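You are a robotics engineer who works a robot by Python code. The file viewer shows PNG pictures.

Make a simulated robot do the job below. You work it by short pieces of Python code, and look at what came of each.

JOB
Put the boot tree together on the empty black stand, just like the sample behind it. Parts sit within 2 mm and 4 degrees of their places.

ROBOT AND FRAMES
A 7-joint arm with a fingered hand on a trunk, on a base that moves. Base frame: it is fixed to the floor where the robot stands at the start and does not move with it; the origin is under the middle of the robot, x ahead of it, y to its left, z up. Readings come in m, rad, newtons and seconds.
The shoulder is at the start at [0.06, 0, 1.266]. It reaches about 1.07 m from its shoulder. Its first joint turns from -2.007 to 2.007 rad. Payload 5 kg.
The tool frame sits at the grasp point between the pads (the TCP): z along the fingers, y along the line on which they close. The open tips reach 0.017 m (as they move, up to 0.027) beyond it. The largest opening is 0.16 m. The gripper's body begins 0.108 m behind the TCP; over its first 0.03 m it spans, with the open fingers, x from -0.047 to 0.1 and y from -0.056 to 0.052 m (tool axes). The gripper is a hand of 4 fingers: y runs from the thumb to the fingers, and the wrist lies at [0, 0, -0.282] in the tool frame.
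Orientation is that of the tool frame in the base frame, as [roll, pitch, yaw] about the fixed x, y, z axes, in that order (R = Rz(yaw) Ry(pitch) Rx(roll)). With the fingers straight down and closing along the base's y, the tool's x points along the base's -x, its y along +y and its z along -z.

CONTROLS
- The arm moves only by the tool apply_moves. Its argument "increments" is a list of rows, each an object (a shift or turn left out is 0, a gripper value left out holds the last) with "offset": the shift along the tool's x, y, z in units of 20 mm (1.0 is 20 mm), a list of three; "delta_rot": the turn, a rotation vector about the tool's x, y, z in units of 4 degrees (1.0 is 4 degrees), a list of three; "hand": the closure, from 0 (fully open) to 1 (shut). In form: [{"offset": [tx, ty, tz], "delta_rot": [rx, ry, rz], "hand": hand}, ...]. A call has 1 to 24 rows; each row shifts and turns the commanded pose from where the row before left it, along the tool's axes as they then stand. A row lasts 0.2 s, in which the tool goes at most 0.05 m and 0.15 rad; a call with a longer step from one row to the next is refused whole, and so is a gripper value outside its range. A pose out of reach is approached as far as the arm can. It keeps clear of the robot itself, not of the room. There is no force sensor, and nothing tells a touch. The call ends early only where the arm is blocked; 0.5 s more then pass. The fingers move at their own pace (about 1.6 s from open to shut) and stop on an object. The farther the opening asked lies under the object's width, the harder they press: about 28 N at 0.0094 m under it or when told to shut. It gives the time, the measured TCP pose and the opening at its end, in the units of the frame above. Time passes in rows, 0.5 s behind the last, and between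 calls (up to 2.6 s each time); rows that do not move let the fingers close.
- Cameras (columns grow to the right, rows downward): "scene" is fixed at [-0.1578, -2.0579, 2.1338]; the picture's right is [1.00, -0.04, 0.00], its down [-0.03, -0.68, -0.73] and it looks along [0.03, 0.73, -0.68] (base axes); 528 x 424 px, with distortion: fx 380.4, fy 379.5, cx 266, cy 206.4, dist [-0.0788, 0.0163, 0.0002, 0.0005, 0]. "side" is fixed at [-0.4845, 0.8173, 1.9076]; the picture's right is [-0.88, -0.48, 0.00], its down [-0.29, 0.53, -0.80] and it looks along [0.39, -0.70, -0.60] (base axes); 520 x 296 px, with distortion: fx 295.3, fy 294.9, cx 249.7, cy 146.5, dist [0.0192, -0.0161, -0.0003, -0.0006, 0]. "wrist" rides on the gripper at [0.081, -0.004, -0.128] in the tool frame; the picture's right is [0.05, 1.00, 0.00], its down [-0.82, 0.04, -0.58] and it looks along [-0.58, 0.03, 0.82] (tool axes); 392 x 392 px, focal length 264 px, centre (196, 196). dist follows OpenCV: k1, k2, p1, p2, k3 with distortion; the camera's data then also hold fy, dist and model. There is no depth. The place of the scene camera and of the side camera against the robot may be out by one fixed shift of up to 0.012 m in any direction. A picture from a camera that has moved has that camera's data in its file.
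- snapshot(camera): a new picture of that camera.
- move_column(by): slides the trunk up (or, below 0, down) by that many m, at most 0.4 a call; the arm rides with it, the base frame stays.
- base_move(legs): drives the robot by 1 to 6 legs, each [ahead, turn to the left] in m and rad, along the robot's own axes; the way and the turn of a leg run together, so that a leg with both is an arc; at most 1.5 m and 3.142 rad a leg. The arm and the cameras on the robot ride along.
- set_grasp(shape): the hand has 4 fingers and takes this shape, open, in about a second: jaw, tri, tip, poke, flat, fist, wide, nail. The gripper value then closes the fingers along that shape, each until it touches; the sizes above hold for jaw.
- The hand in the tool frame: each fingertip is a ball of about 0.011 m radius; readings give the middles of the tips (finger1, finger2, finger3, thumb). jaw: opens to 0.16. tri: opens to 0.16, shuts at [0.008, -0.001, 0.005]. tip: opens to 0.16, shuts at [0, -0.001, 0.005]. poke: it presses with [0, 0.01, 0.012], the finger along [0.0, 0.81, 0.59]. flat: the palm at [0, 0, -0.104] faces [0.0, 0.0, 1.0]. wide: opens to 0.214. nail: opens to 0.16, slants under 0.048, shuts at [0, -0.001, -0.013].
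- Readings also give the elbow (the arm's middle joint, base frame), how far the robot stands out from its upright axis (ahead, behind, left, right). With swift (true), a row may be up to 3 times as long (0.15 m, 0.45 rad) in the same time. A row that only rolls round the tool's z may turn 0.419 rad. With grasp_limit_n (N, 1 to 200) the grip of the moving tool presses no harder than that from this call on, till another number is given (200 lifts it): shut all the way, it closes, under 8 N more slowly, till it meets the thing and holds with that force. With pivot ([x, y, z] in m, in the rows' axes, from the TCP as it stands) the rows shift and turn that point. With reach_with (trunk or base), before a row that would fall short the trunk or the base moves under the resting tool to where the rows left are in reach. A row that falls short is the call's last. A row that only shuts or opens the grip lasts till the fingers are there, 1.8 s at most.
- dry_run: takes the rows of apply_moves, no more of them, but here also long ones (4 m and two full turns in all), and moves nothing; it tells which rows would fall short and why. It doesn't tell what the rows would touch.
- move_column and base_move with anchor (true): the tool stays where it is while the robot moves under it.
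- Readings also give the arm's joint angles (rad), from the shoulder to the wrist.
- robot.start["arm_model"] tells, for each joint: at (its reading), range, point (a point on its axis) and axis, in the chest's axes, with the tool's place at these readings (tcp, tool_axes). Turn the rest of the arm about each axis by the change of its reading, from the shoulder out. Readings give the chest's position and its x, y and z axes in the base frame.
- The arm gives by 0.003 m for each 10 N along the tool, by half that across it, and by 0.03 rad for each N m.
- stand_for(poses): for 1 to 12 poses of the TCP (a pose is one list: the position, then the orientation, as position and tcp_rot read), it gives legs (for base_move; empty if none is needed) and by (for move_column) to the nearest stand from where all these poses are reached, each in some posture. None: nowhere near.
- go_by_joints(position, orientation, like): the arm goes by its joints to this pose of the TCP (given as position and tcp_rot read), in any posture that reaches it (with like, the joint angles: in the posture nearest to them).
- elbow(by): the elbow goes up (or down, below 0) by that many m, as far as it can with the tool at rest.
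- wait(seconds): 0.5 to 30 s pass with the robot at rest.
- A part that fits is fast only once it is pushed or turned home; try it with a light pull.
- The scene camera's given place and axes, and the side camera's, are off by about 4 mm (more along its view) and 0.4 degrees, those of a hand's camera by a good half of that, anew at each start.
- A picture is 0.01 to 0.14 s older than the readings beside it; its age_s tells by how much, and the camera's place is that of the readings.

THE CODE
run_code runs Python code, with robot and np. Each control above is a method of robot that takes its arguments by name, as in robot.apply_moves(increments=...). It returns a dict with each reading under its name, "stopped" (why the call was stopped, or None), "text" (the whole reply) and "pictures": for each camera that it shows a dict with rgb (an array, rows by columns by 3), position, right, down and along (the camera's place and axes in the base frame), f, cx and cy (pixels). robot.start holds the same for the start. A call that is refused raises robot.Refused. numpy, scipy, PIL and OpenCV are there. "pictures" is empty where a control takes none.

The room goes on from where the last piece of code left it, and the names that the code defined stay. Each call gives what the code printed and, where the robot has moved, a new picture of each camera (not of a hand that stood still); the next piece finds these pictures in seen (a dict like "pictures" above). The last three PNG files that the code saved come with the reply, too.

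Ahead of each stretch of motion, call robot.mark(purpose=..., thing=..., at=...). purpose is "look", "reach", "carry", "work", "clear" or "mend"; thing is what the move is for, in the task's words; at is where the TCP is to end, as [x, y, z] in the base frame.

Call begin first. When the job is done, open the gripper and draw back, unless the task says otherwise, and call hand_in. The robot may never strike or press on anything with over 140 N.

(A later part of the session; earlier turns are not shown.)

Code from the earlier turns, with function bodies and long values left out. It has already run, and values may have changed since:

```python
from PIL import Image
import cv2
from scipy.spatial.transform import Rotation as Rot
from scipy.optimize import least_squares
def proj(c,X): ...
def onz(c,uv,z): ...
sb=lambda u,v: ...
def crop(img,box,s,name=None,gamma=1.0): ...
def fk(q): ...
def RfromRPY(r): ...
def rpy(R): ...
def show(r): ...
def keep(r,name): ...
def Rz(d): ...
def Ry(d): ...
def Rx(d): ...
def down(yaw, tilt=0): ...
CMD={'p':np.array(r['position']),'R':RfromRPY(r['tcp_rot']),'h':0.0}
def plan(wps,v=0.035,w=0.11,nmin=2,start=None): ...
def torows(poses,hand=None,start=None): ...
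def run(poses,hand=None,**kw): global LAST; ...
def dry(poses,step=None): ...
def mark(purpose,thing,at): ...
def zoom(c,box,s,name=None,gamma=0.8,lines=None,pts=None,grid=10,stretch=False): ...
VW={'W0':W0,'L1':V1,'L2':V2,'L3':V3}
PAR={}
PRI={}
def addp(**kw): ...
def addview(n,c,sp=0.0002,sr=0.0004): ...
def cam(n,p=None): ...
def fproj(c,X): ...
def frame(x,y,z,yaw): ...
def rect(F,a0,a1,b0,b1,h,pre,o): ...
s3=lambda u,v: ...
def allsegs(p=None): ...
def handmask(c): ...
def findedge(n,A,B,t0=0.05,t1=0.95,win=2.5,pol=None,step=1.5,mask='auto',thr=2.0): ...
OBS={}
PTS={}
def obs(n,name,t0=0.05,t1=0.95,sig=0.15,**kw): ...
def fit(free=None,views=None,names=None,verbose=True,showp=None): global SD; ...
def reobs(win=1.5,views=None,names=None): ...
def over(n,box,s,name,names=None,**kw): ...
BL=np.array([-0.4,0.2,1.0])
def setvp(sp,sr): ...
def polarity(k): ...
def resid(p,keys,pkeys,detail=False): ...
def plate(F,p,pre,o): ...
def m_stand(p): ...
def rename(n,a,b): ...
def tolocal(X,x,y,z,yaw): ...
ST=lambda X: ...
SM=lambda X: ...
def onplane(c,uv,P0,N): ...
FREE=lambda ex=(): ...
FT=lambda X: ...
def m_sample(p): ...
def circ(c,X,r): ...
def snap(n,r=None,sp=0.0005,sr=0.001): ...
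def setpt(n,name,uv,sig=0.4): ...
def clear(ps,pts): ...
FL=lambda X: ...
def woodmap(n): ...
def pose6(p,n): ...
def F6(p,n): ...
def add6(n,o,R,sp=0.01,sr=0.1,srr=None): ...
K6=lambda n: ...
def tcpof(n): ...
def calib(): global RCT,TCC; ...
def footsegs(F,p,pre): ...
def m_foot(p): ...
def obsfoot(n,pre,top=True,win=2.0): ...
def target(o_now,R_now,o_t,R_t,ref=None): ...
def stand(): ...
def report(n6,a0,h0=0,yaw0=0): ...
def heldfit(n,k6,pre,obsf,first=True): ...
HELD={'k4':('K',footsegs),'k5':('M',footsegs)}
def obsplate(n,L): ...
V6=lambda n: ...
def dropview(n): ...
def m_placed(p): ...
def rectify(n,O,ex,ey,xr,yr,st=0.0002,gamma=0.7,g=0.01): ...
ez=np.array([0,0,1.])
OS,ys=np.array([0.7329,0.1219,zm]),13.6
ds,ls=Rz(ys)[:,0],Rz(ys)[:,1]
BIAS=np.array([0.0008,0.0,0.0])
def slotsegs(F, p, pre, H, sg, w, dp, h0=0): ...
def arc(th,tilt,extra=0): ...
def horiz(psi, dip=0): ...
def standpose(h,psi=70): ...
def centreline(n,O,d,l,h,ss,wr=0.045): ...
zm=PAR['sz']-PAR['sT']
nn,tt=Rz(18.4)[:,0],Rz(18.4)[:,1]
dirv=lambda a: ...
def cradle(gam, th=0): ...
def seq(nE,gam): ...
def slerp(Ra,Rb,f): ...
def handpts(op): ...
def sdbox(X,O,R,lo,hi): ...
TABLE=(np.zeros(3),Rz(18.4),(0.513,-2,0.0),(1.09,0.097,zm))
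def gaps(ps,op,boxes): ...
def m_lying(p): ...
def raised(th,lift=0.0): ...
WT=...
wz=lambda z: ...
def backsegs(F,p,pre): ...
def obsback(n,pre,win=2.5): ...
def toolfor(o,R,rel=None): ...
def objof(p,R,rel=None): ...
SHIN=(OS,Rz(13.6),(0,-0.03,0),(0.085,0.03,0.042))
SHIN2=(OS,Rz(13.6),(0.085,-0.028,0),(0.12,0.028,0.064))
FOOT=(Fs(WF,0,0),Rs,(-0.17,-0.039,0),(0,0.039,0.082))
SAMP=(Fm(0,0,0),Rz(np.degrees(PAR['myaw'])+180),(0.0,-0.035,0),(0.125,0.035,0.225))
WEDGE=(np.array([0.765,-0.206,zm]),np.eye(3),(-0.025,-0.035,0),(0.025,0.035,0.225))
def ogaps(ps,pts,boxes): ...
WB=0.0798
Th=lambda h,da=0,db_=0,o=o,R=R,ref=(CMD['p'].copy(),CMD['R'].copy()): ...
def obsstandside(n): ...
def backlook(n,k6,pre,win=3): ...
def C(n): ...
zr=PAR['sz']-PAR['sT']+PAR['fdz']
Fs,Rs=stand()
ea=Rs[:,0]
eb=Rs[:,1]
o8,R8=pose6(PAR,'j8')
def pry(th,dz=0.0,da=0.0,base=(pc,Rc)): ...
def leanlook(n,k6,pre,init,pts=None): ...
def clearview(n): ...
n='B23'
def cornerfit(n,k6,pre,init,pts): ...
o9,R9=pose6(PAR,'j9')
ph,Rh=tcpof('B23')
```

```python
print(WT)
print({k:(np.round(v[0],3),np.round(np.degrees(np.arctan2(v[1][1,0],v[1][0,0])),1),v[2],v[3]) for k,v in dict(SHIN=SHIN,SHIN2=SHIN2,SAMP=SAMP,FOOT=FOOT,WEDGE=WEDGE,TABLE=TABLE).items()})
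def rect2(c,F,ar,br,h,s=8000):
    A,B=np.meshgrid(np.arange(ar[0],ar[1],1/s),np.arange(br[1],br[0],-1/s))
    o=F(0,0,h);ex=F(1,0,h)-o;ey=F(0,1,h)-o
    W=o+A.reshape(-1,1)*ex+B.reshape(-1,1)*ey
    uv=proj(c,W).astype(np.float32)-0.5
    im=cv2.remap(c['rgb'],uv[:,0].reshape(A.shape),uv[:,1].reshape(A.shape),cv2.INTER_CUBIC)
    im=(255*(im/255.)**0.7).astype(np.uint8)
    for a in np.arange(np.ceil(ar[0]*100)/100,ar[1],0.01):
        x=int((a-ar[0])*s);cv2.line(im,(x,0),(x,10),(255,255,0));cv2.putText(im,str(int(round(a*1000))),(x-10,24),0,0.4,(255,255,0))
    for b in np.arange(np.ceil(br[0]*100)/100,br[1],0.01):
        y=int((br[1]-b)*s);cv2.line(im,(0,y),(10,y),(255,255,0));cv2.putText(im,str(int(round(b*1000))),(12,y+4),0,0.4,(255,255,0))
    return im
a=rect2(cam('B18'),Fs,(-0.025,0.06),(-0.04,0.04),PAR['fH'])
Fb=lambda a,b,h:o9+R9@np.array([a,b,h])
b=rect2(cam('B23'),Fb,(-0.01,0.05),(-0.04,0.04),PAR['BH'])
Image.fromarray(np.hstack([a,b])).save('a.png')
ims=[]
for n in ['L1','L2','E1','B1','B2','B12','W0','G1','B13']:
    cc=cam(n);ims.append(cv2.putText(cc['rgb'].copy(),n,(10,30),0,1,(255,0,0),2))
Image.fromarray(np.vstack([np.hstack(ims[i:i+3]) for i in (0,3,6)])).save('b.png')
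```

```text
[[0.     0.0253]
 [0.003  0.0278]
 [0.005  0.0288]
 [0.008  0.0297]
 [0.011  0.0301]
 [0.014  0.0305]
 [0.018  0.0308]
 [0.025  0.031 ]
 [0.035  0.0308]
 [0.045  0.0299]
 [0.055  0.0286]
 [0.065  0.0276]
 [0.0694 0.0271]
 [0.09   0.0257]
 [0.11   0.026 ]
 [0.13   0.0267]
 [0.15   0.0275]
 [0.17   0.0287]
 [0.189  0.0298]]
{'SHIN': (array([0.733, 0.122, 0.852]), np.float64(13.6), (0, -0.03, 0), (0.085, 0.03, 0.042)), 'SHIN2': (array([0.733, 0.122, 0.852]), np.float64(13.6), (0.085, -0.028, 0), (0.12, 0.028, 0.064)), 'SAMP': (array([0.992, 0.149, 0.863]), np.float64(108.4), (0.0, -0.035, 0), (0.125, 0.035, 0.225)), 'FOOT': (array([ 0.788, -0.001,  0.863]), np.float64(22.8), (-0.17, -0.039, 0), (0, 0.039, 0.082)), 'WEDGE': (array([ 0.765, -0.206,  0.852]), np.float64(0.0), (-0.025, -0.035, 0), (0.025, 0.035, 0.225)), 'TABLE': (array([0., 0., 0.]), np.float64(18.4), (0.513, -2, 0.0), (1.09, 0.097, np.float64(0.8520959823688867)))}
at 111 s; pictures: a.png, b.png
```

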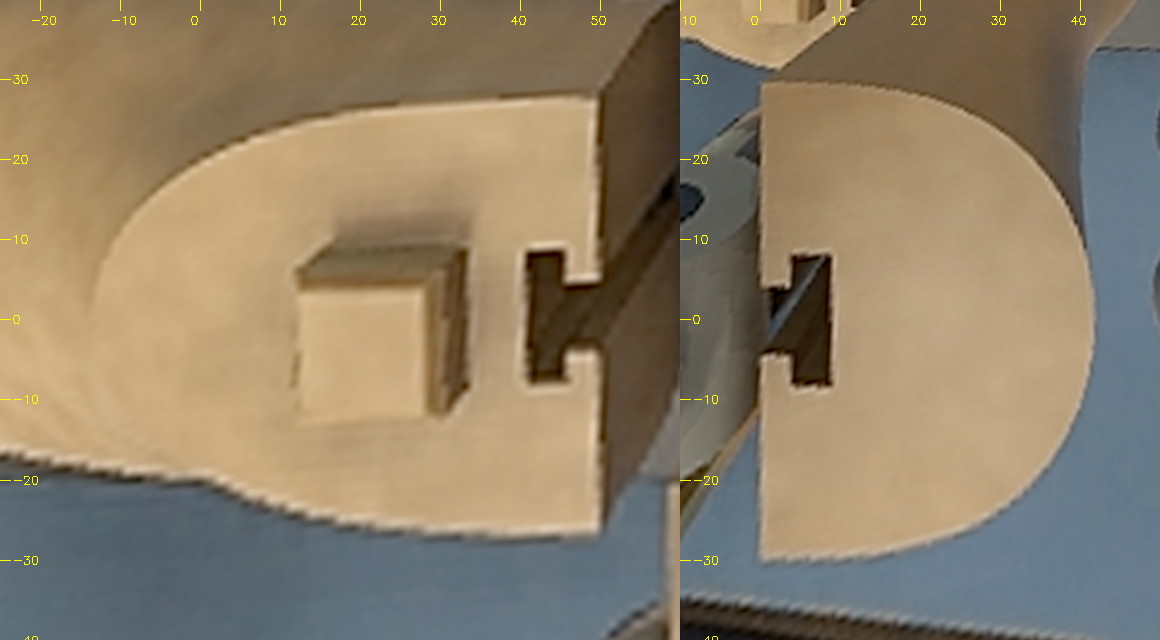

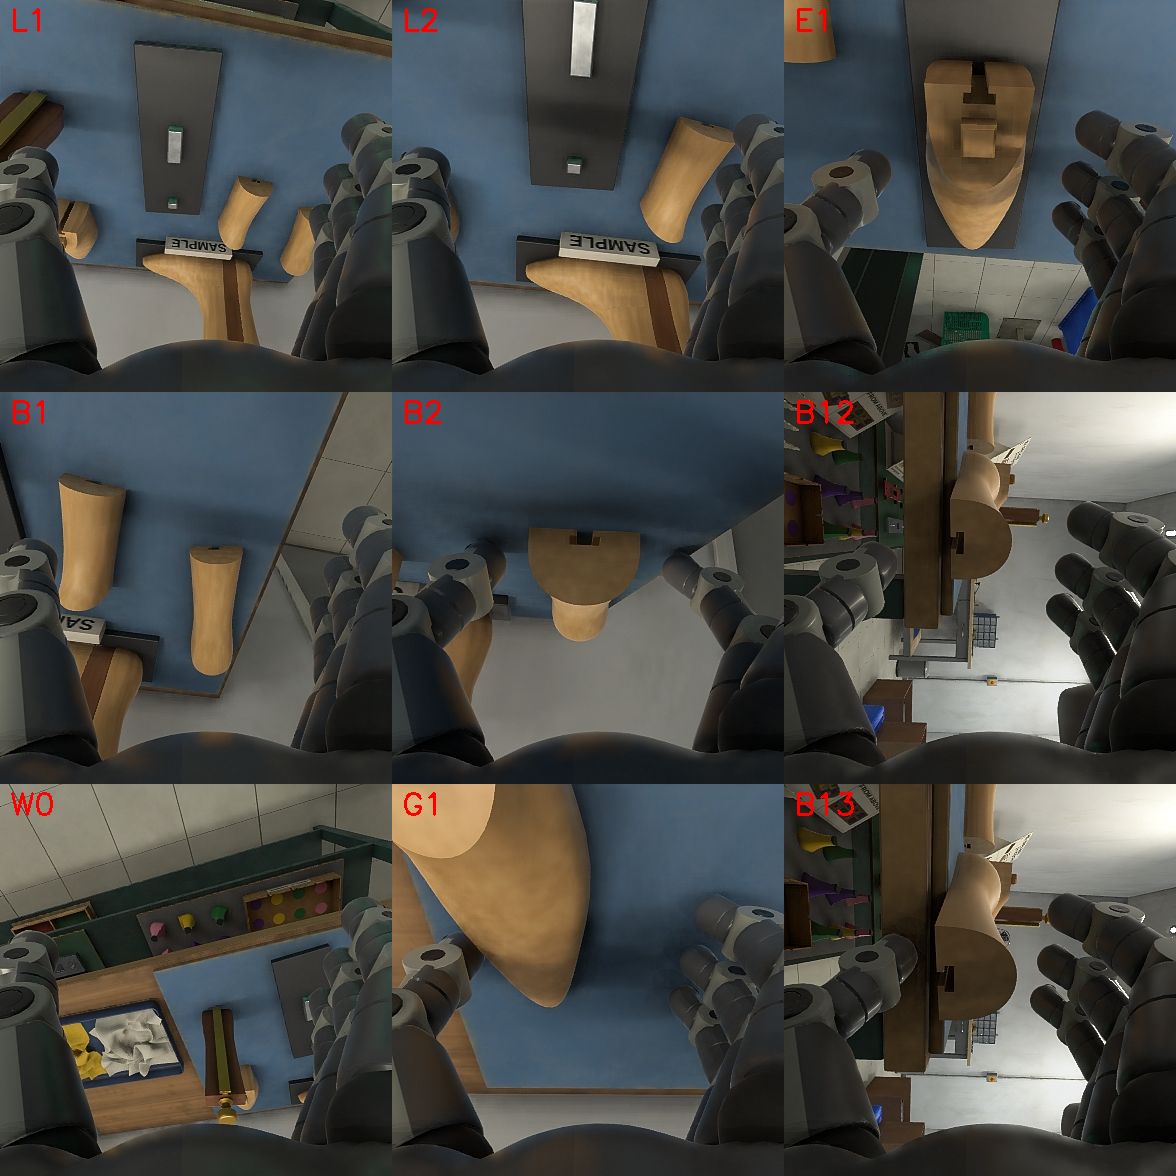

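```python
ims=[zoom(VW[n],(0,90,392,392),2,None,gamma=0.55,grid=20) for n in ['B23','B13','B12','B1']]
Image.fromarray(np.vstack([np.hstack(ims[:2]),np.hstack(ims[2:])])).save('a.png')
print(RCT,TCC)
print([ (j['range'] if 'range' in j else j) for j in robot.start['arm_model']['joints']] if 'joints' in robot.start['arm_model'] else robot.start['arm_model'])
```

```text
[[ 0.0516  0.9987 -0.0036]
 [-0.818   0.0402 -0.5739]
 [-0.573   0.0326  0.8189]] [ 0.08   -0.0026 -0.1297]
{'at': [0.48031, 0.31608, -0.10629, 1.90991, -0.24801, 1.07373, -2.4665], 'range': [[-1.95477, 1.95477], [-0.31416, 2.70526], [-2.56563, 2.56563], [0.03491, 2.56563], [-2.86234, 2.86234], [-2.86234, 2.86234], [-3.00197, 3.00197]], 'point': [[0.06, 0.0, -0.0999], [0.0599, 0.0, 0.0001], [0.0919, -0.0167, 0.1104], [0.1978, -0.0765, 0.3556], [0.3005, -0.1459, 0.3105], [0.4749, -0.2669, 0.148], [0.4749, -0.2669, 0.078]], 'axis': [[0.0, 0.0, -1.0], [0.4621, 0.8868, 0.0], [0.2757, -0.1437, 0.9505], [0.5489, 0.8352, -0.033], [0.6524, -0.4528, -0.6077], [0.676, 0.541, -0.5003], [-0.0001, -0.0002, -1.0]], 'slides': [False, False, False, False, False, False, False], 'tcp': [0.4749, -0.2669, -0.1337], 'tool_axes': [[-1.0, 0.0001, 0.0001], [0.0001, 1.0, -0.0002], [-0.0001, -0.0002, -1.0]]}
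at 111 s; pictures: a.png
```

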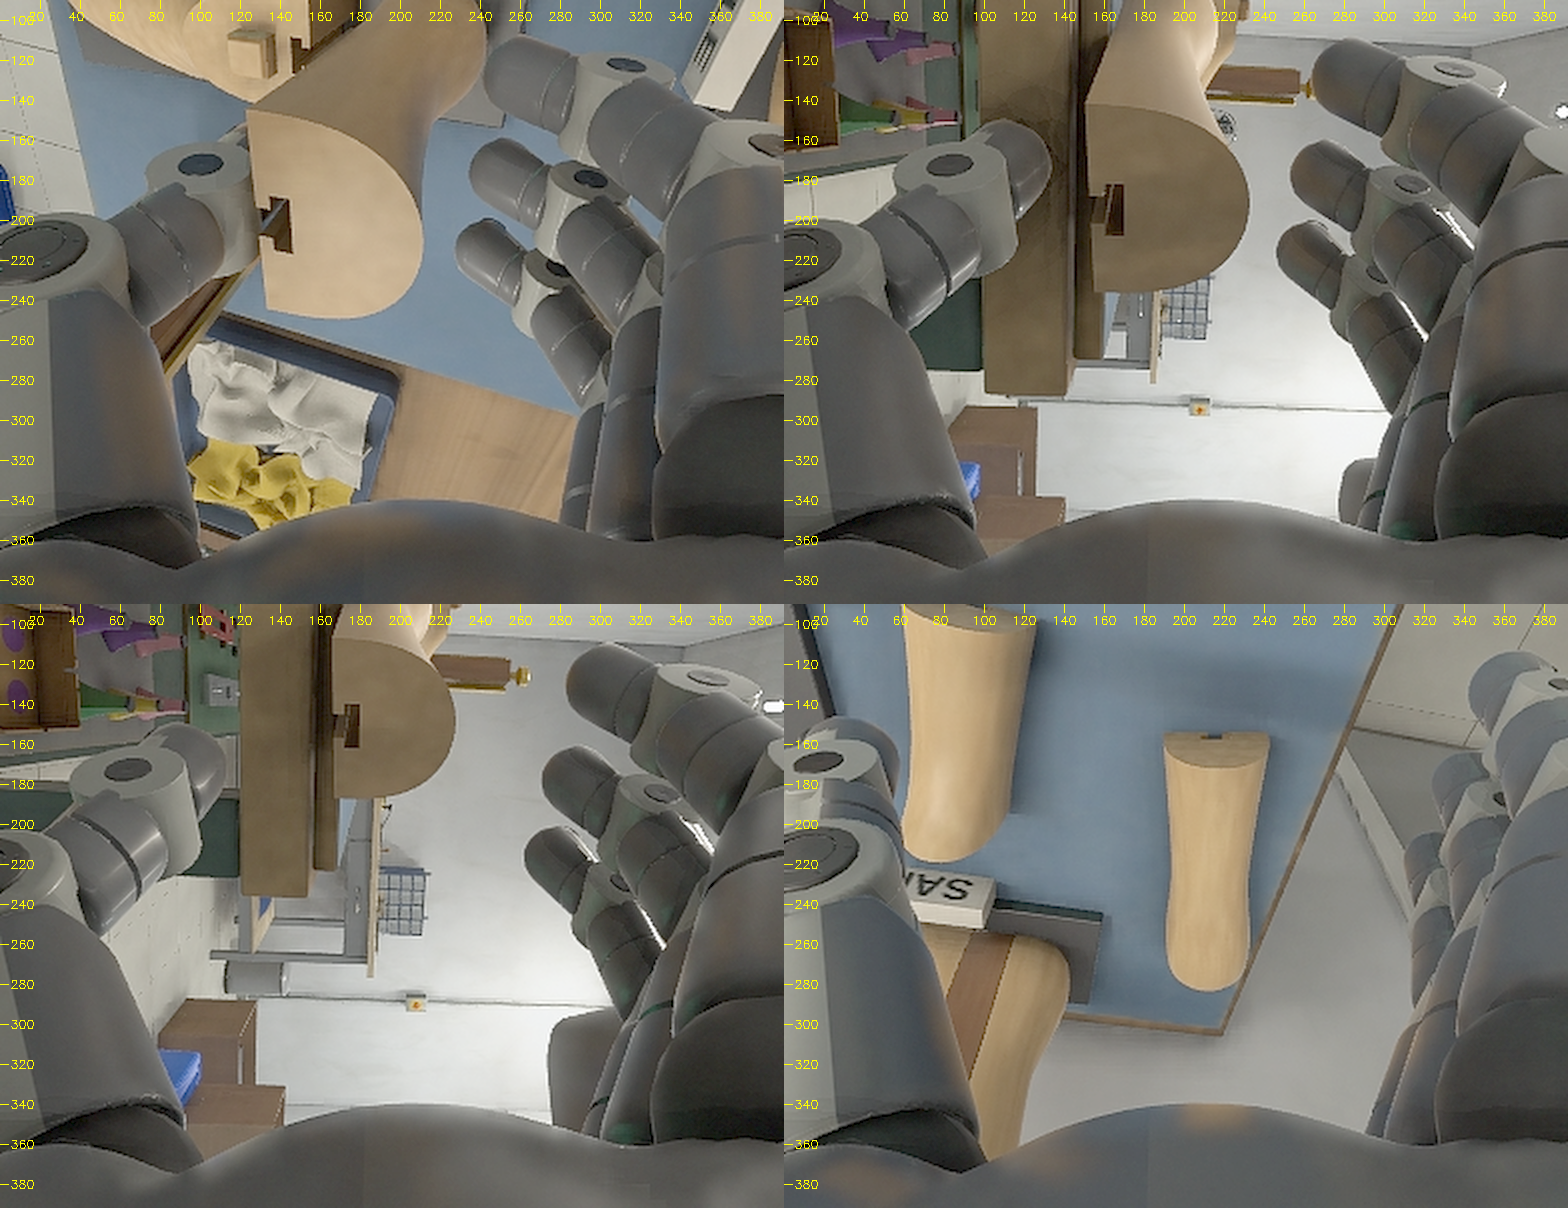

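```python
for uv in [(168,232),(268,240),(168,251),(265,259)]:
    p=onz(cam('L2'),uv,0.87);print(np.round([p@nn,p@tt],3),np.round(p,3))
def handpts(op):
    h=op/2+0.0115;L=[]
    for x in(0.03,0,-0.03): L+=[((x,h,0.006),0.0115),((x,h+0.019,-0.011),0.015),((x,h+0.022-0.1*(op-0.048),-0.03),0.013),((x,0.063+0.29*(op-0.048),-0.052),0.018),((x,0.05+0.15*(op-0.048),-0.078),0.016),((x,0.035,-0.105),0.02)]
    L+=[((0,-h-0.001,0.004),0.0118),((0,-h-0.011,-0.016),0.017),((0,-h-0.021+0.1*(op-0.048),-0.034),0.014),((0,-0.067-0.29*(op-0.048),-0.052),0.02),((0,-0.052-0.15*(op-0.048),-0.08),0.018),((0,-0.038,-0.11),0.022),((0.08,0,-0.13),0.024),((0.045,0,-0.135),0.03),((0,0,-0.155),0.055),((0,0,-0.22),0.05),((0,0,-0.282),0.06)]
    return np.array([a for a,b in L]),np.array([b for a,b in L])
O0=Fs(0,0,0)
BACK1=(O0,Rs,(0.079,-0.031,0.13),(0.122,0.031,0.192));BACK2=(O0,Rs,(0.079,-0.028,0.055),(0.116,0.028,0.13));BACK3=(O0,Rs,(0.079,-0.032,0),(0.122,0.032,0.055))
PLATE=(O0,Rs,(-0.139,-0.05,-0.011),(0.139,0.05,0))
LABEL=(np.zeros(3),Rz(18.4),(0.895,-0.27,0.85),(0.95,-0.13,0.895))
SAMP2=(np.zeros(3),Rz(18.4),(0.945,-0.34,0.85),(1.03,-0.03,0.96))
print(OS,ds,ls,zr,zm,BIAS)
BX=dict(b1=BACK1,b2=BACK2,b3=BACK3,foot=FOOT,samp=SAMP,samp2=SAMP2,label=LABEL,shin=SHIN,shin2=SHIN2,wedge=WEDGE)
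Rg=down(13.6)@Rx(0)
G=np.array([OS[0],OS[1],0])+ds*0.083+ez*0.8718
p0,R0=CMD['p'],CMD['R']
w1=(p0+ez*0.055+ea*0.002,Rot.from_rotvec(eb*np.radians(-4)).as_matrix()@R0)
w2=(np.array([0.826,0.075,1.115]),down(-35))
w3=(np.array([0.803,0.150,1.06]),down(5))
w4=(G+ls*0.012+ez*0.095-ds*0.005,Rg)
path=plan([w1,w2,w3,w4],v=0.03,w=0.11)
print(len(path))
for k,v in gaps(path,0.075,BX).items(): print(k,v)
dry(path)
print(gaps([(G+ls*0.012*f+ez*0.095*f**0.7,Rg) for f in (1,0.7,0.4,0.2,0.1,0)],0.07,BX))
```

```text
[ 0.905 -0.25 ] [0.938 0.048 0.87 ]
[ 0.898 -0.113] [0.888 0.176 0.87 ]
[ 0.944 -0.246] [0.973 0.064 0.87 ]
[ 0.938 -0.104] [0.923 0.197 0.87 ]
[0.7329 0.1219 0.852 ] [0.972  0.2351 0.    ] [-0.2351  0.972   0.    ] 0.8517396997851485 0.8520959823688867 [0.0008 0.     0.    ]
19
b1 [ 8 12 25 32 38 42 44 44 42 40 38 38 40 37 32 25 10 10  9]
b2 [ 35  54  73  85  95 103 106 106 104 101  97  92  87  81  72  58  38  30  21]
b3 [ 95 120 141 154 165 173 180 181 179 175 170 163 155 146 134 114  87  66  57]
foot [ 90 113 131 140 146 151 155 156 155 152 148 142 137 129 120 105  85  73  67]
samp [61 62 69 73 74 74 70 67 69 71 72 74 77 81 83 83 85 86 87]
samp2 [ 84 105 123 134 144 150 155 157 158 156 151 145 138 129 121 108  94  86  83]
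label [120 145 165 177 187 195 201 204 204 201 195 188 181 173 163 145 120 102  94]
shin [132 156 175 185 192 197 201 204 203 199 193 184 174 162 149 127  96  70  57]
shin2 [108 132 151 161 168 174 178 181 181 177 171 162 151 140 127 106  75  49  37]
wedge [150 155 157 160 165 172 179 184 189 195 204 213 222 228 230 229 231 232 232]
every row is in reach
fingertips at the last pose, as now bent (base frame): [[0.769, 0.177, 0.96], [0.798, 0.186, 0.96], [0.827, 0.192, 0.96], [0.815, 0.115, 0.962]]
{'b1': array([10,  6, 10, 22, 26, 32]), 'b2': array([22, 10,  6,  3,  2,  1]), 'b3': array([58, 43, 25, 18, 10, -2]), 'foot': array([72, 64, 55, 49, 48, 48]), 'samp': array([82, 81, 81, 81, 81, 82]), 'samp2': array([79, 77, 75, 74, 75, 75]), 'label': array([90, 75, 63, 58, 57, 56]), 'shin': array([57, 37, 15,  4,  4,  5]), 'shin2': array([36, 16,  3,  5,  7,  7]), 'wedge': array([236, 232, 229, 227, 226, 225])}
at 111 s; pictures: scene, wrist, side
```

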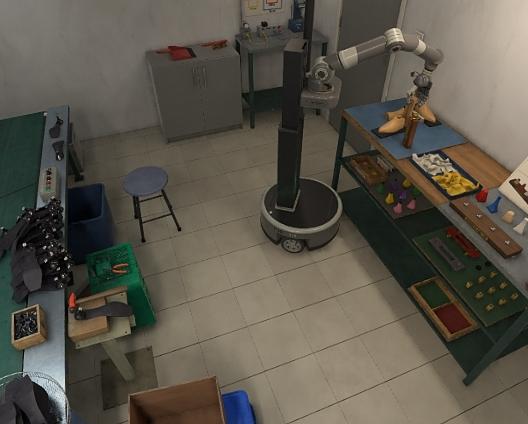

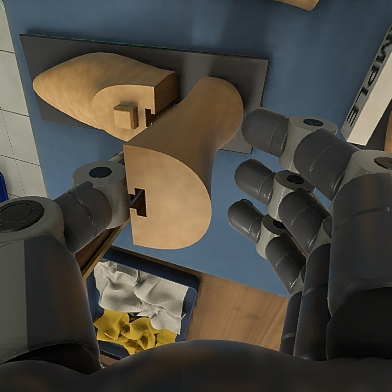

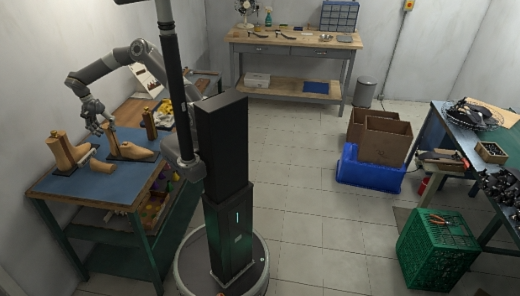

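```python
from scipy.spatial import cKDTree
def loft(hs,w,d,sg,n=2.5,m=41):
    out=[]
    for h in hs:
        t=np.linspace(-np.pi/2,np.pi/2,m)
        x=d(h)*np.abs(np.cos(t))**(2/n);y=w(h)*np.sign(np.sin(t))*np.abs(np.sin(t))**(2/n)
        out.append(np.c_[sg*x,y,np.full(m,h)]);out.append(np.c_[np.zeros(15),np.linspace(-1,1,15)*w(h),np.full(15,h)])
    for f in (0.25,0.5,0.75): out.append(out[-2 if f==0.25 else len(hs)*2-2]*[f,1,1] if False else out[len(hs)*2-2]*[f,f,1])
    return np.vstack(out)
bd=lambda h:np.interp(h,[0,0.025,0.05,0.08,0.11,0.15,0.19],[0.037,0.042,0.039,0.034,0.034,0.038,0.0415])
BP=O0+(loft(np.linspace(0,0.191,64),wz,bd,1)+[WB,0,0])@Rs.T;BT=cKDTree(BP)
def gapb(ps,op,tree=None):
    Hp,Hr=handpts(op);return np.round([1000*((tree or BT).query(p+Hp@R.T)[0]-Hr).min() for p,R in ps]).astype(int)
print(gapb([(G+ls*0.012*f+ez*0.095*f**0.7,Rg) for f in (1,0.7,0.4,0.2,0.1,0)],0.07))
w0=(p0-ea*0.004+ez*0.004,R0)
w1=(p0+ez*0.058-ea*0.002,Rot.from_rotvec(eb*np.radians(-4)).as_matrix()@R0)
w2=(np.array([0.822,0.080,1.118]),down(-38))
w3=(np.array([0.800,0.158,1.065]),down(3))
w4=(G+ls*0.015+ez*0.095-ds*0.005,Rg)
path=[w0]+plan([w1,w2,w3,w4],v=0.03,w=0.11,start=w0)
print(len(path),gapb(path,0.072),gaps(path,0.072,dict(b1=BACK1)))
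```

```text
[20 18 16 14 12  8]
20 [12 12 17 23 32 44 47 49 49 48 48 49 52 53 51 45 35 21 21 21] {'b1': array([11, 11, 16, 22, 31, 40, 46, 48, 47, 46, 46, 47, 50, 51, 48, 42, 31, 17, 14, 13])}
at 111 s; pictures: none, as the robot has not moved
```

```python
mark('clear','back piece of the boot tree',path[3][0])
HS=1-0.072/0.16
r=run(path[:1],hand=HS) if False else None
robot.mark(purpose='reach',thing='shin piece of the boot tree',at=[float(x) for x in w4[0]])
r=run(path,hand=HS)
c=snap('S1',sp=0.0007,sr=0.0012);print(r['fingertips'])
Image.fromarray(c['rgb']).resize((980,980),Image.LANCZOS).save('w.png')
sd=robot.snapshot(camera='side')['pictures']['side'];u=proj(sd,np.array([Fs(0.08,0.03,0.08)]))[0]
zoom(sd,(u[0]-45,u[1]-40,u[0]+45,u[1]+35),12,'b.png')
```

```text
t 115.2 pos [0.8062, 0.1554, 0.965] err mm [ 1.   0.6 -1.8] deg [0.02 0.06 0.36] open 0.0712 q [-0.019, 1.049, 0.937, 1.613, -1.297, 1.185, -1.159] chest z 1.2653
[[0.0309, 0.0456, 0.0063], [0.0006, 0.0465, 0.0057], [-0.0304, 0.0461, 0.0059], [0.001, -0.0486, 0.0039]]
at 115 s; pictures: scene, wrist, side, w.png, b.png
```

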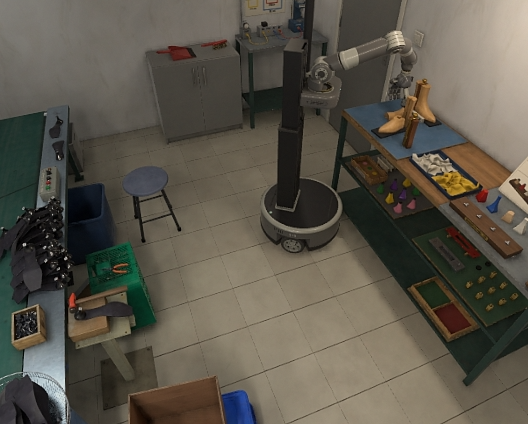

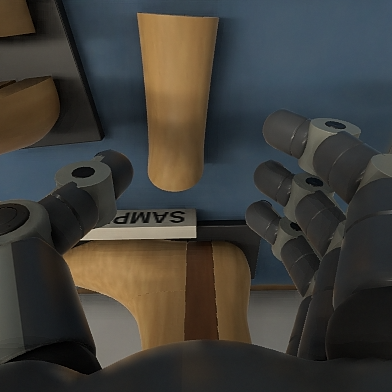

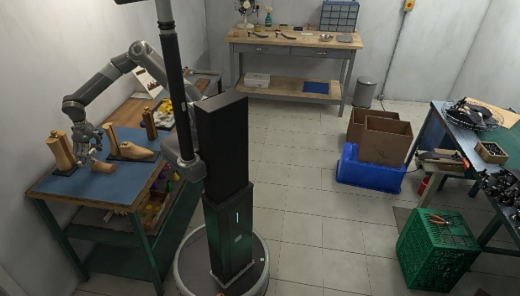

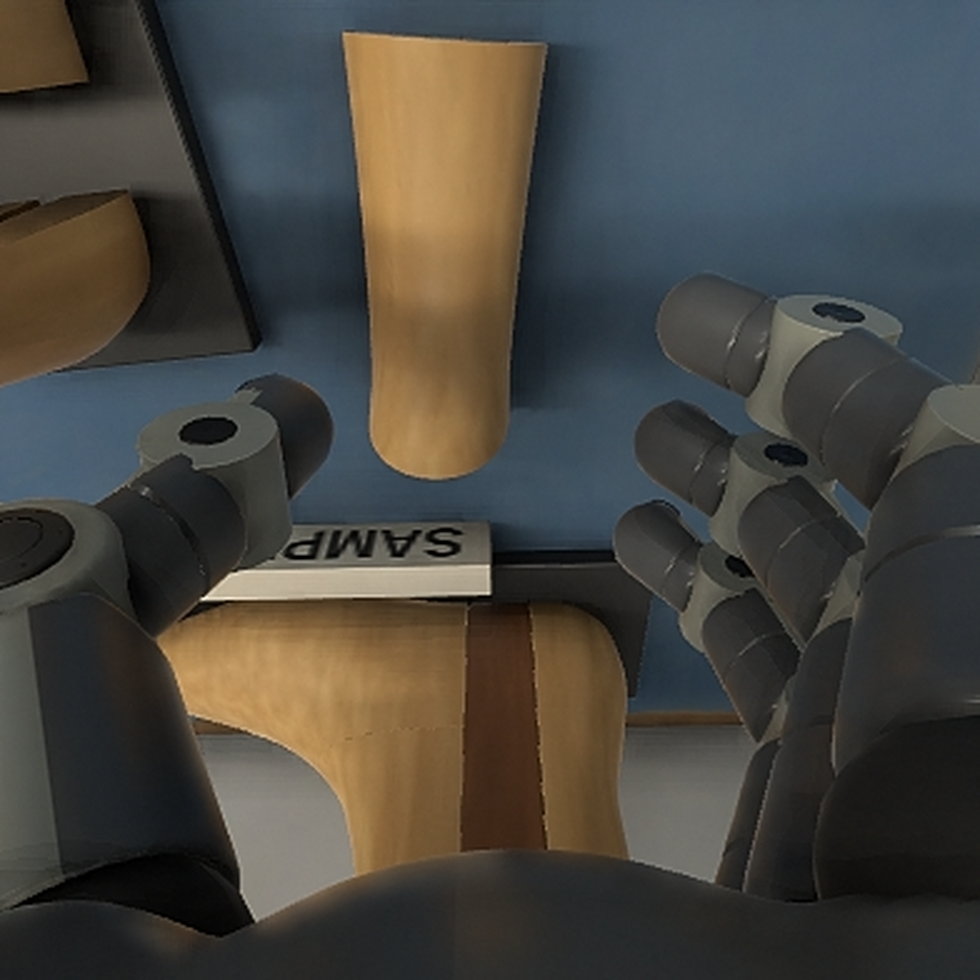

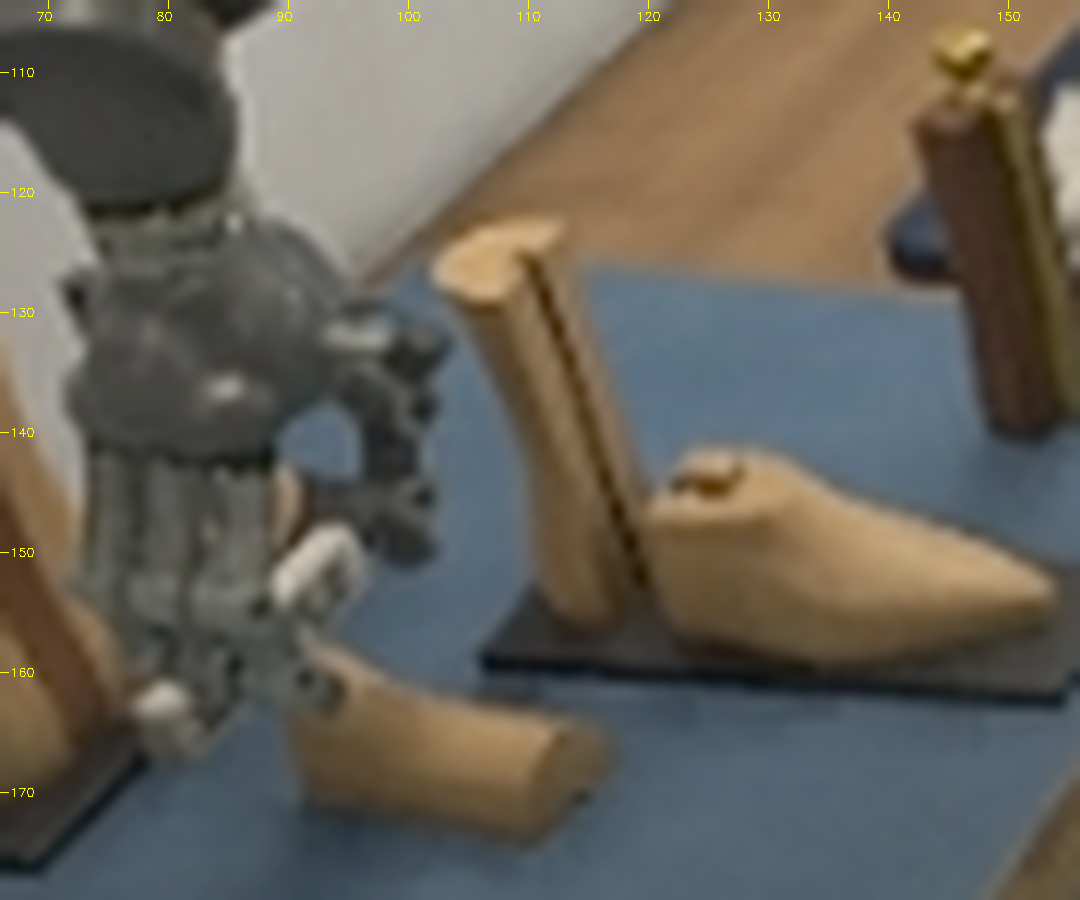

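```python
from scipy.interpolate import PchipInterpolator as PC, CubicSpline
from scipy import ndimage as ndi
SZ=np.array([0,0.012,0.025,0.045,0.075,0.12])
SM=dict(H=0.12,n=2.5,d=np.array([0.063,0.054,0.047,0.040,0.038,0.041]),w=wz(SZ+0.0697))
def shinsdf(X,M=SM):
    x,y,z=X[...,0],X[...,1],X[...,2];zz=np.clip(z,0,0.125);n=M['n']
    fd,fw=CubicSpline(SZ,M['d']),CubicSpline(SZ,M['w']);d,w=fd(zz),fw(zz)
    u=np.maximum(-x,0)/d+1e-9;v=np.abs(y)/w+1e-9;g=(u**n+v**n)**(1/n)
    gu,gv=(u/g)**(n-1),(v/g)**(n-1)
    gr=np.sqrt((gu/d)**2+(gv/w)**2+(gu*u/d*fd(zz,1)+gv*v/w*fw(zz,1))**2)
    return np.maximum.reduce([(g-1)/gr,x,-z,z-M['H']])
def rays(c,uv):
    uv=np.asarray(uv,float);v=c['along']+np.outer((uv[:,0]-c['cx'])/c['f'],c['right'])+np.outer((uv[:,1]-c['cy'])/c['f'],c['down'])
    return v/np.linalg.norm(v,axis=1)[:,None]
def silres(c,uv,o,R,sdf=shinsdf,ctr=(-0.025,0,0.06),rad=0.09,**kw):
    v=rays(c,uv)@R;p=(c['position']-o)@R;t0=v@(np.array(ctr)-p);span=rad
    for it in range(4):
        T=t0[:,None]+np.linspace(-span,span,41 if it==0 else 13);S=sdf(p+T[...,None]*v[:,None],**kw);i=S.argmin(1);t0=T[np.arange(len(v)),i];span=span/(18 if it==0 else 5)
    return S.min(1)/t0*c['f']
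def woodcontour(n,seed,thr=None,ok=None):
    im=VW[n]['rgb'].astype(float);m=im[...,0]-im[...,2]
    lab,_=ndi.label(m>0);M=lab==lab[int(seed[1]),int(seed[0])];M=ndi.binary_fill_holes(M)
    cs=max(cv2.findContours(M.astype(np.uint8),cv2.RETR_EXTERNAL,cv2.CHAIN_APPROX_NONE)[0],key=len)[:,0].astype(float)
    sm=ndi.gaussian_filter1d(cs,2,axis=0,mode='wrap');tg=np.roll(sm,-1,0)-np.roll(sm,1,0);tg/=np.linalg.norm(tg,axis=1)[:,None]+1e-9;nr=np.c_[-tg[:,1],tg[:,0]]
    out=[];s=np.arange(-4,4.01,0.1)
    for p,q in list(zip(sm,nr))[::2]:
        P=p+s[:,None]*q;pr=ndi.map_coordinates(m,[P[:,1],P[:,0]],order=1,mode='nearest')
        if pr[0]<pr[-1]: pr=pr[::-1];P=P[::-1]
        hi,lo=pr[10:22].mean(),pr[-18:-6].mean()
        if hi-lo<25 or lo>-5: continue
        k=np.nonzero((pr[:-1]>=(hi+lo)/2)&(pr[1:]<(hi+lo)/2))[0]
        if len(k): out.append(P[k[-1]]+0.5)
    out=np.array(out)
    return out[ok(out)] if ok else out
RL=np.array([-ez,-ls,-ds]).T;oL=OS+ds*0.12
CT={}
for n in ['L1','L2','B1','S1']:
    seed=proj(cam(n),np.array([oL+RL@[-0.03,0,0.06]]))[0];CT[n]=woodcontour(n,seed)
    d=silres(cam(n),CT[n],oL,RL);CT[n]=CT[n][np.abs(d)<6];print(n,len(CT[n]),d.mean(),d.std())
ims=[]
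for n in CT:
    u=CT[n].mean(0);u=np.clip(u,100,292);ims.append(zoom(cam(n),(u[0]-70,u[1]-100,u[0]+70,u[1]+100),3,None,pts=CT[n],grid=20)[:597,:417])
Image.fromarray(np.hstack(ims)).save('a.png')
```

```text
L1 88 32.2946869761987 33.71092949868648
L2 151 2.135859128190478 5.6514442061473895
B1 169 -0.0697379348992249 0.5522254159989717
S1 231 0.04058537671843783 1.1177390875902766
at 115 s; pictures: a.png
```

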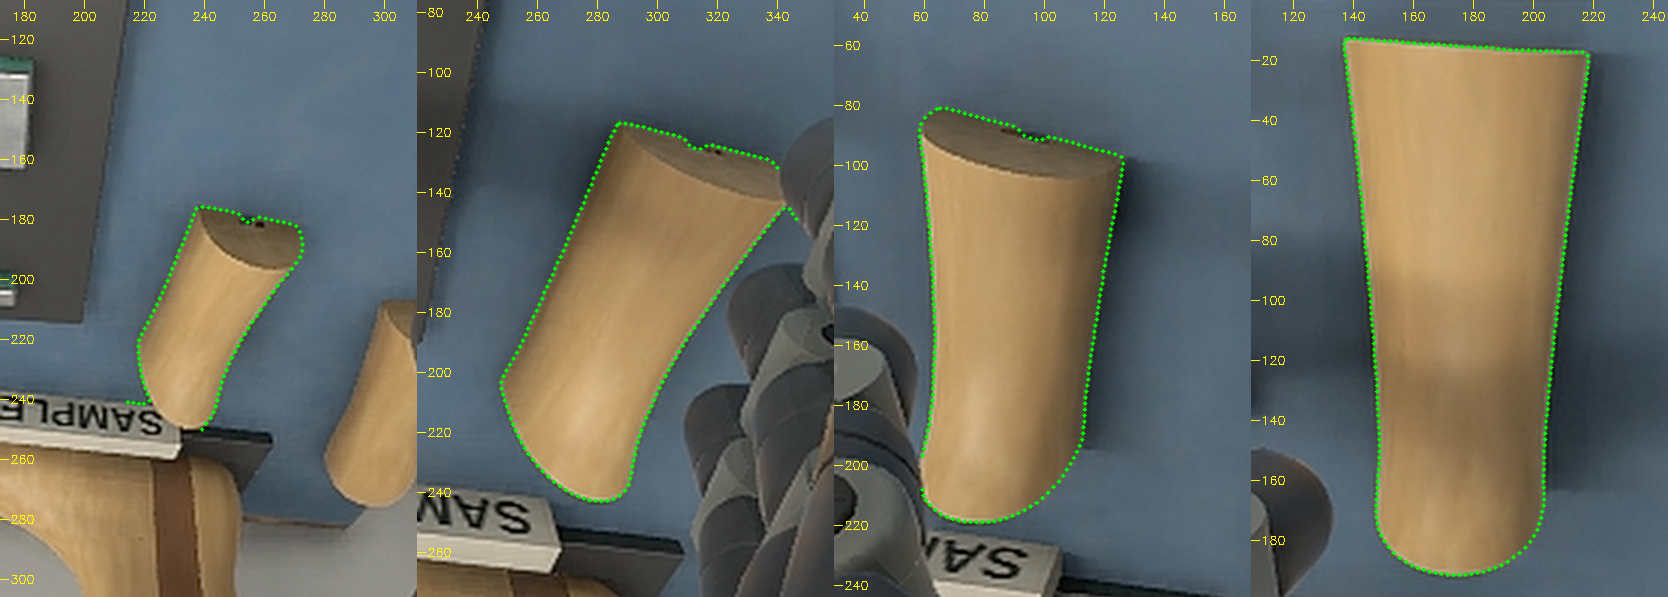

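```python
VW['S1']['mask']=None
print([k for k in allsegs() if k[0] in 'tiu' and len(k)<=3])
obs('S1','il',0.75,0.98,win=3,sig=0.25,pol=1);obs('S1','tf',0.05,0.4,win=3,sig=0.3,pol=BL) 
print({k:(len(v[0]),v[0].mean(0).round()) for k,v in OBS.items() if k[0]=='S1'})
over('S1',(0,0,130,170),6,'b.png',names=['t','i','u','Q'])
print({k:np.round([ST(x) for x in allsegs()[k]],3).tolist() for k in ['tf','tl','tr','il','if']})
```

```text
['tn', 'tf', 'tr', 'tl', 'un', 'uf', 'ur', 'ul', 'in', 'if', 'ir', 'il']
{('S1', 'il', 0.75): (44, array([88., 98.])), ('S1', 'tf', 0.05): (19, array([ 26., 149.]))}
{'tf': [[0.139, -0.05, -0.001], [0.139, 0.05, -0.001]], 'tl': [[-0.139, 0.05, -0.001], [0.139, 0.05, -0.001]], 'tr': [[-0.139, -0.05, -0.001], [0.139, -0.05, -0.001]], 'il': [[-0.138, 0.048, 0.0], [0.138, 0.048, 0.0]], 'if': [[0.138, -0.048, 0.0], [0.138, 0.048, 0.0]]}
at 115 s; pictures: b.png
```

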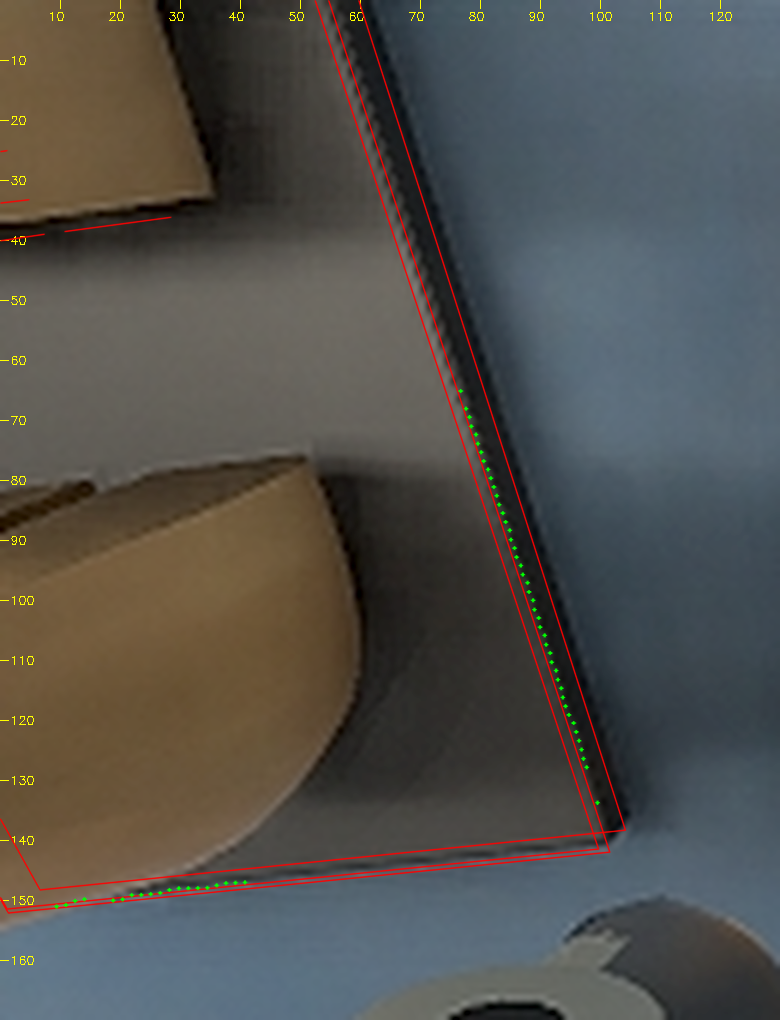

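```python
clearview('S1')
obs('S1','tl',0.72,0.98,win=3,sig=0.4,pol=1);obs('S1','tf',0.6,0.95,win=3,sig=0.3,pol=BL);obs('S1','if',0.6,0.95,win=3,sig=0.3,pol=-1)
fit(free=V6('S1'),views=['S1'],showp=V6('S1'))
CT['L2']=CT['L2'][CT['L2'][:,0]<338];CT['L1']=CT['L1'][CT['L1'][:,1]<238]
def lyingpose(x):
    d_=dirv(13.6+x[2]);l_=np.cross(ez,d_);R=np.array([-ez,-l_,-d_]).T
    return np.array([OS[0]+x[0]*1e-3,OS[1]+x[1]*1e-3,zr+x[3]*1e-3])+d_*0.12,R
d0,w0_=SM['d'].copy(),SM['w'].copy()
def unpack(x): return dict(H=0.12+x[4]*1e-3,n=2.5+x[5]*0.1,d=d0+x[6:12]*1e-3,w=w0_+x[12:18]*1e-3)
cams={n:cam(n) for n in CT}
def f(x):
    o,R=lyingpose(x);M=unpack(x);out=[]
    for i,n in enumerate(CT):
        e=x[19+3*i:22+3*i]*1e-3
        out.append((silres(cams[n],CT[n],o+e,R,M=M)-x[18])/0.5)
    sg=np.r_[5,5,2,0.5,1.5,2,[1,3,3,3,3,2],[0.3,0.7,0.7,0.7,0.7,0.3],0.3,[0.6]*12]
    return np.r_[np.concatenate(out),x/sg]
s=least_squares(f,np.zeros(31),loss='soft_l1',diff_step=None,x_scale=1,method='trf',jac=lambda x:np.array([(f(x+0.05*e)-f(x-0.05*e))/0.1 for e in np.eye(31)]).T,max_nfev=15)
print(s.cost,s.x.round(2));SM.update(unpack(s.x));oL,RL=lyingpose(s.x);print(SM,oL)
for i,n in enumerate(CT):
    d=silres(cams[n],CT[n],oL+s.x[19+3*i:22+3*i]*1e-3,RL);print(n,d.mean().round(2),d.std().round(2))
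XS=s.x.copy()
```

```text
cost 6.6 S1:if=-0.39/0.19(23)
S1_tx=-0.28±0.41  S1_ty=1.11±0.35  S1_tz=0.15±0.66  S1_rx=-0.05±0.06d  S1_ry=-0.01±0.06d  S1_rz=-0.02±0.07d
33.098372039280726 [ 2.25  0.52  0.27  0.09  0.18 -0.6  -1.11 -2.39 -2.18 -0.77 -0.93  0.2   0.22  0.2   0.55  0.59  0.54  0.38  0.    0.07 -0.12  0.04  0.09  0.08
  0.06 -0.86 -0.31 -0.3   0.44  0.4   0.35]
{'H': np.float64(0.1201841184774015), 'n': np.float64(2.439548355868649), 'd': array([0.0619, 0.0516, 0.0448, 0.0392, 0.0371, 0.0412]), 'w': array([0.0273, 0.0265, 0.0263, 0.0268, 0.0278, 0.0302])} [0.8516 0.1512 0.8518]
L1 -0.02 0.23
L2 -0.03 0.22
B1 -0.02 0.21
S1 0.01 0.1
at 115 s; pictures: none, as the robot has not moved
```

```python
ph,Rh=tcpof('S1');print(ph-CMD['p'],np.degrees(Rot.from_matrix(Rh@CMD['R'].T).as_rotvec()))
hs=13.6+XS[2];ds=dirv(hs);ls=np.cross(ez,ds)
Rg=down(hs-0.15)
G=oL-ds*0.0355;G[2]=0.8722;G=G-np.array([0.0005,0.0003,0])
path=plan([(G+ls*0.006+ez*0.055,Rg),(G+ls*0.0008+ez*0.022,Rg),(G,Rg)],v=0.02)
def gaps_shin(ps,op):
    Hp,Hr=handpts(op);return np.round([1000*(shinsdf((p+Hp@R.T-oL)@RL)-Hr).min() for p,R in ps]).astype(int)
print(len(path),gapb(path,0.072),gaps_shin(path,0.072))
mark('reach','shin piece of the boot tree',G)
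r=run(path,hand=HS);print(r['fingertips'])
c=snap('S2',sp=0.0007,sr=0.0012)
Image.fromarray(c['rgb']).resize((980,980),Image.LANCZOS).save('w.png')
```

```text
[ 0.0008  0.0007 -0.    ] [-0.0922  0.0184  0.3442]
7 [20 19 17 15 12 10  9] [41 33 24 17 12 10  9]
t 116.8 pos [0.8165, 0.1413, 0.8709] err mm [-0.2 -1.1 -1.3] deg [0.02 0.06 0.23] open 0.0712 q [-0.052, 1.206, 0.845, 1.548, -1.37, 1.07, -1.112] chest z 1.2648
[[0.0309, 0.0456, 0.0063], [0.0006, 0.0465, 0.0057], [-0.0304, 0.0461, 0.0059], [0.001, -0.0486, 0.0039]]
at 117 s; pictures: scene, wrist, side, w.png
```

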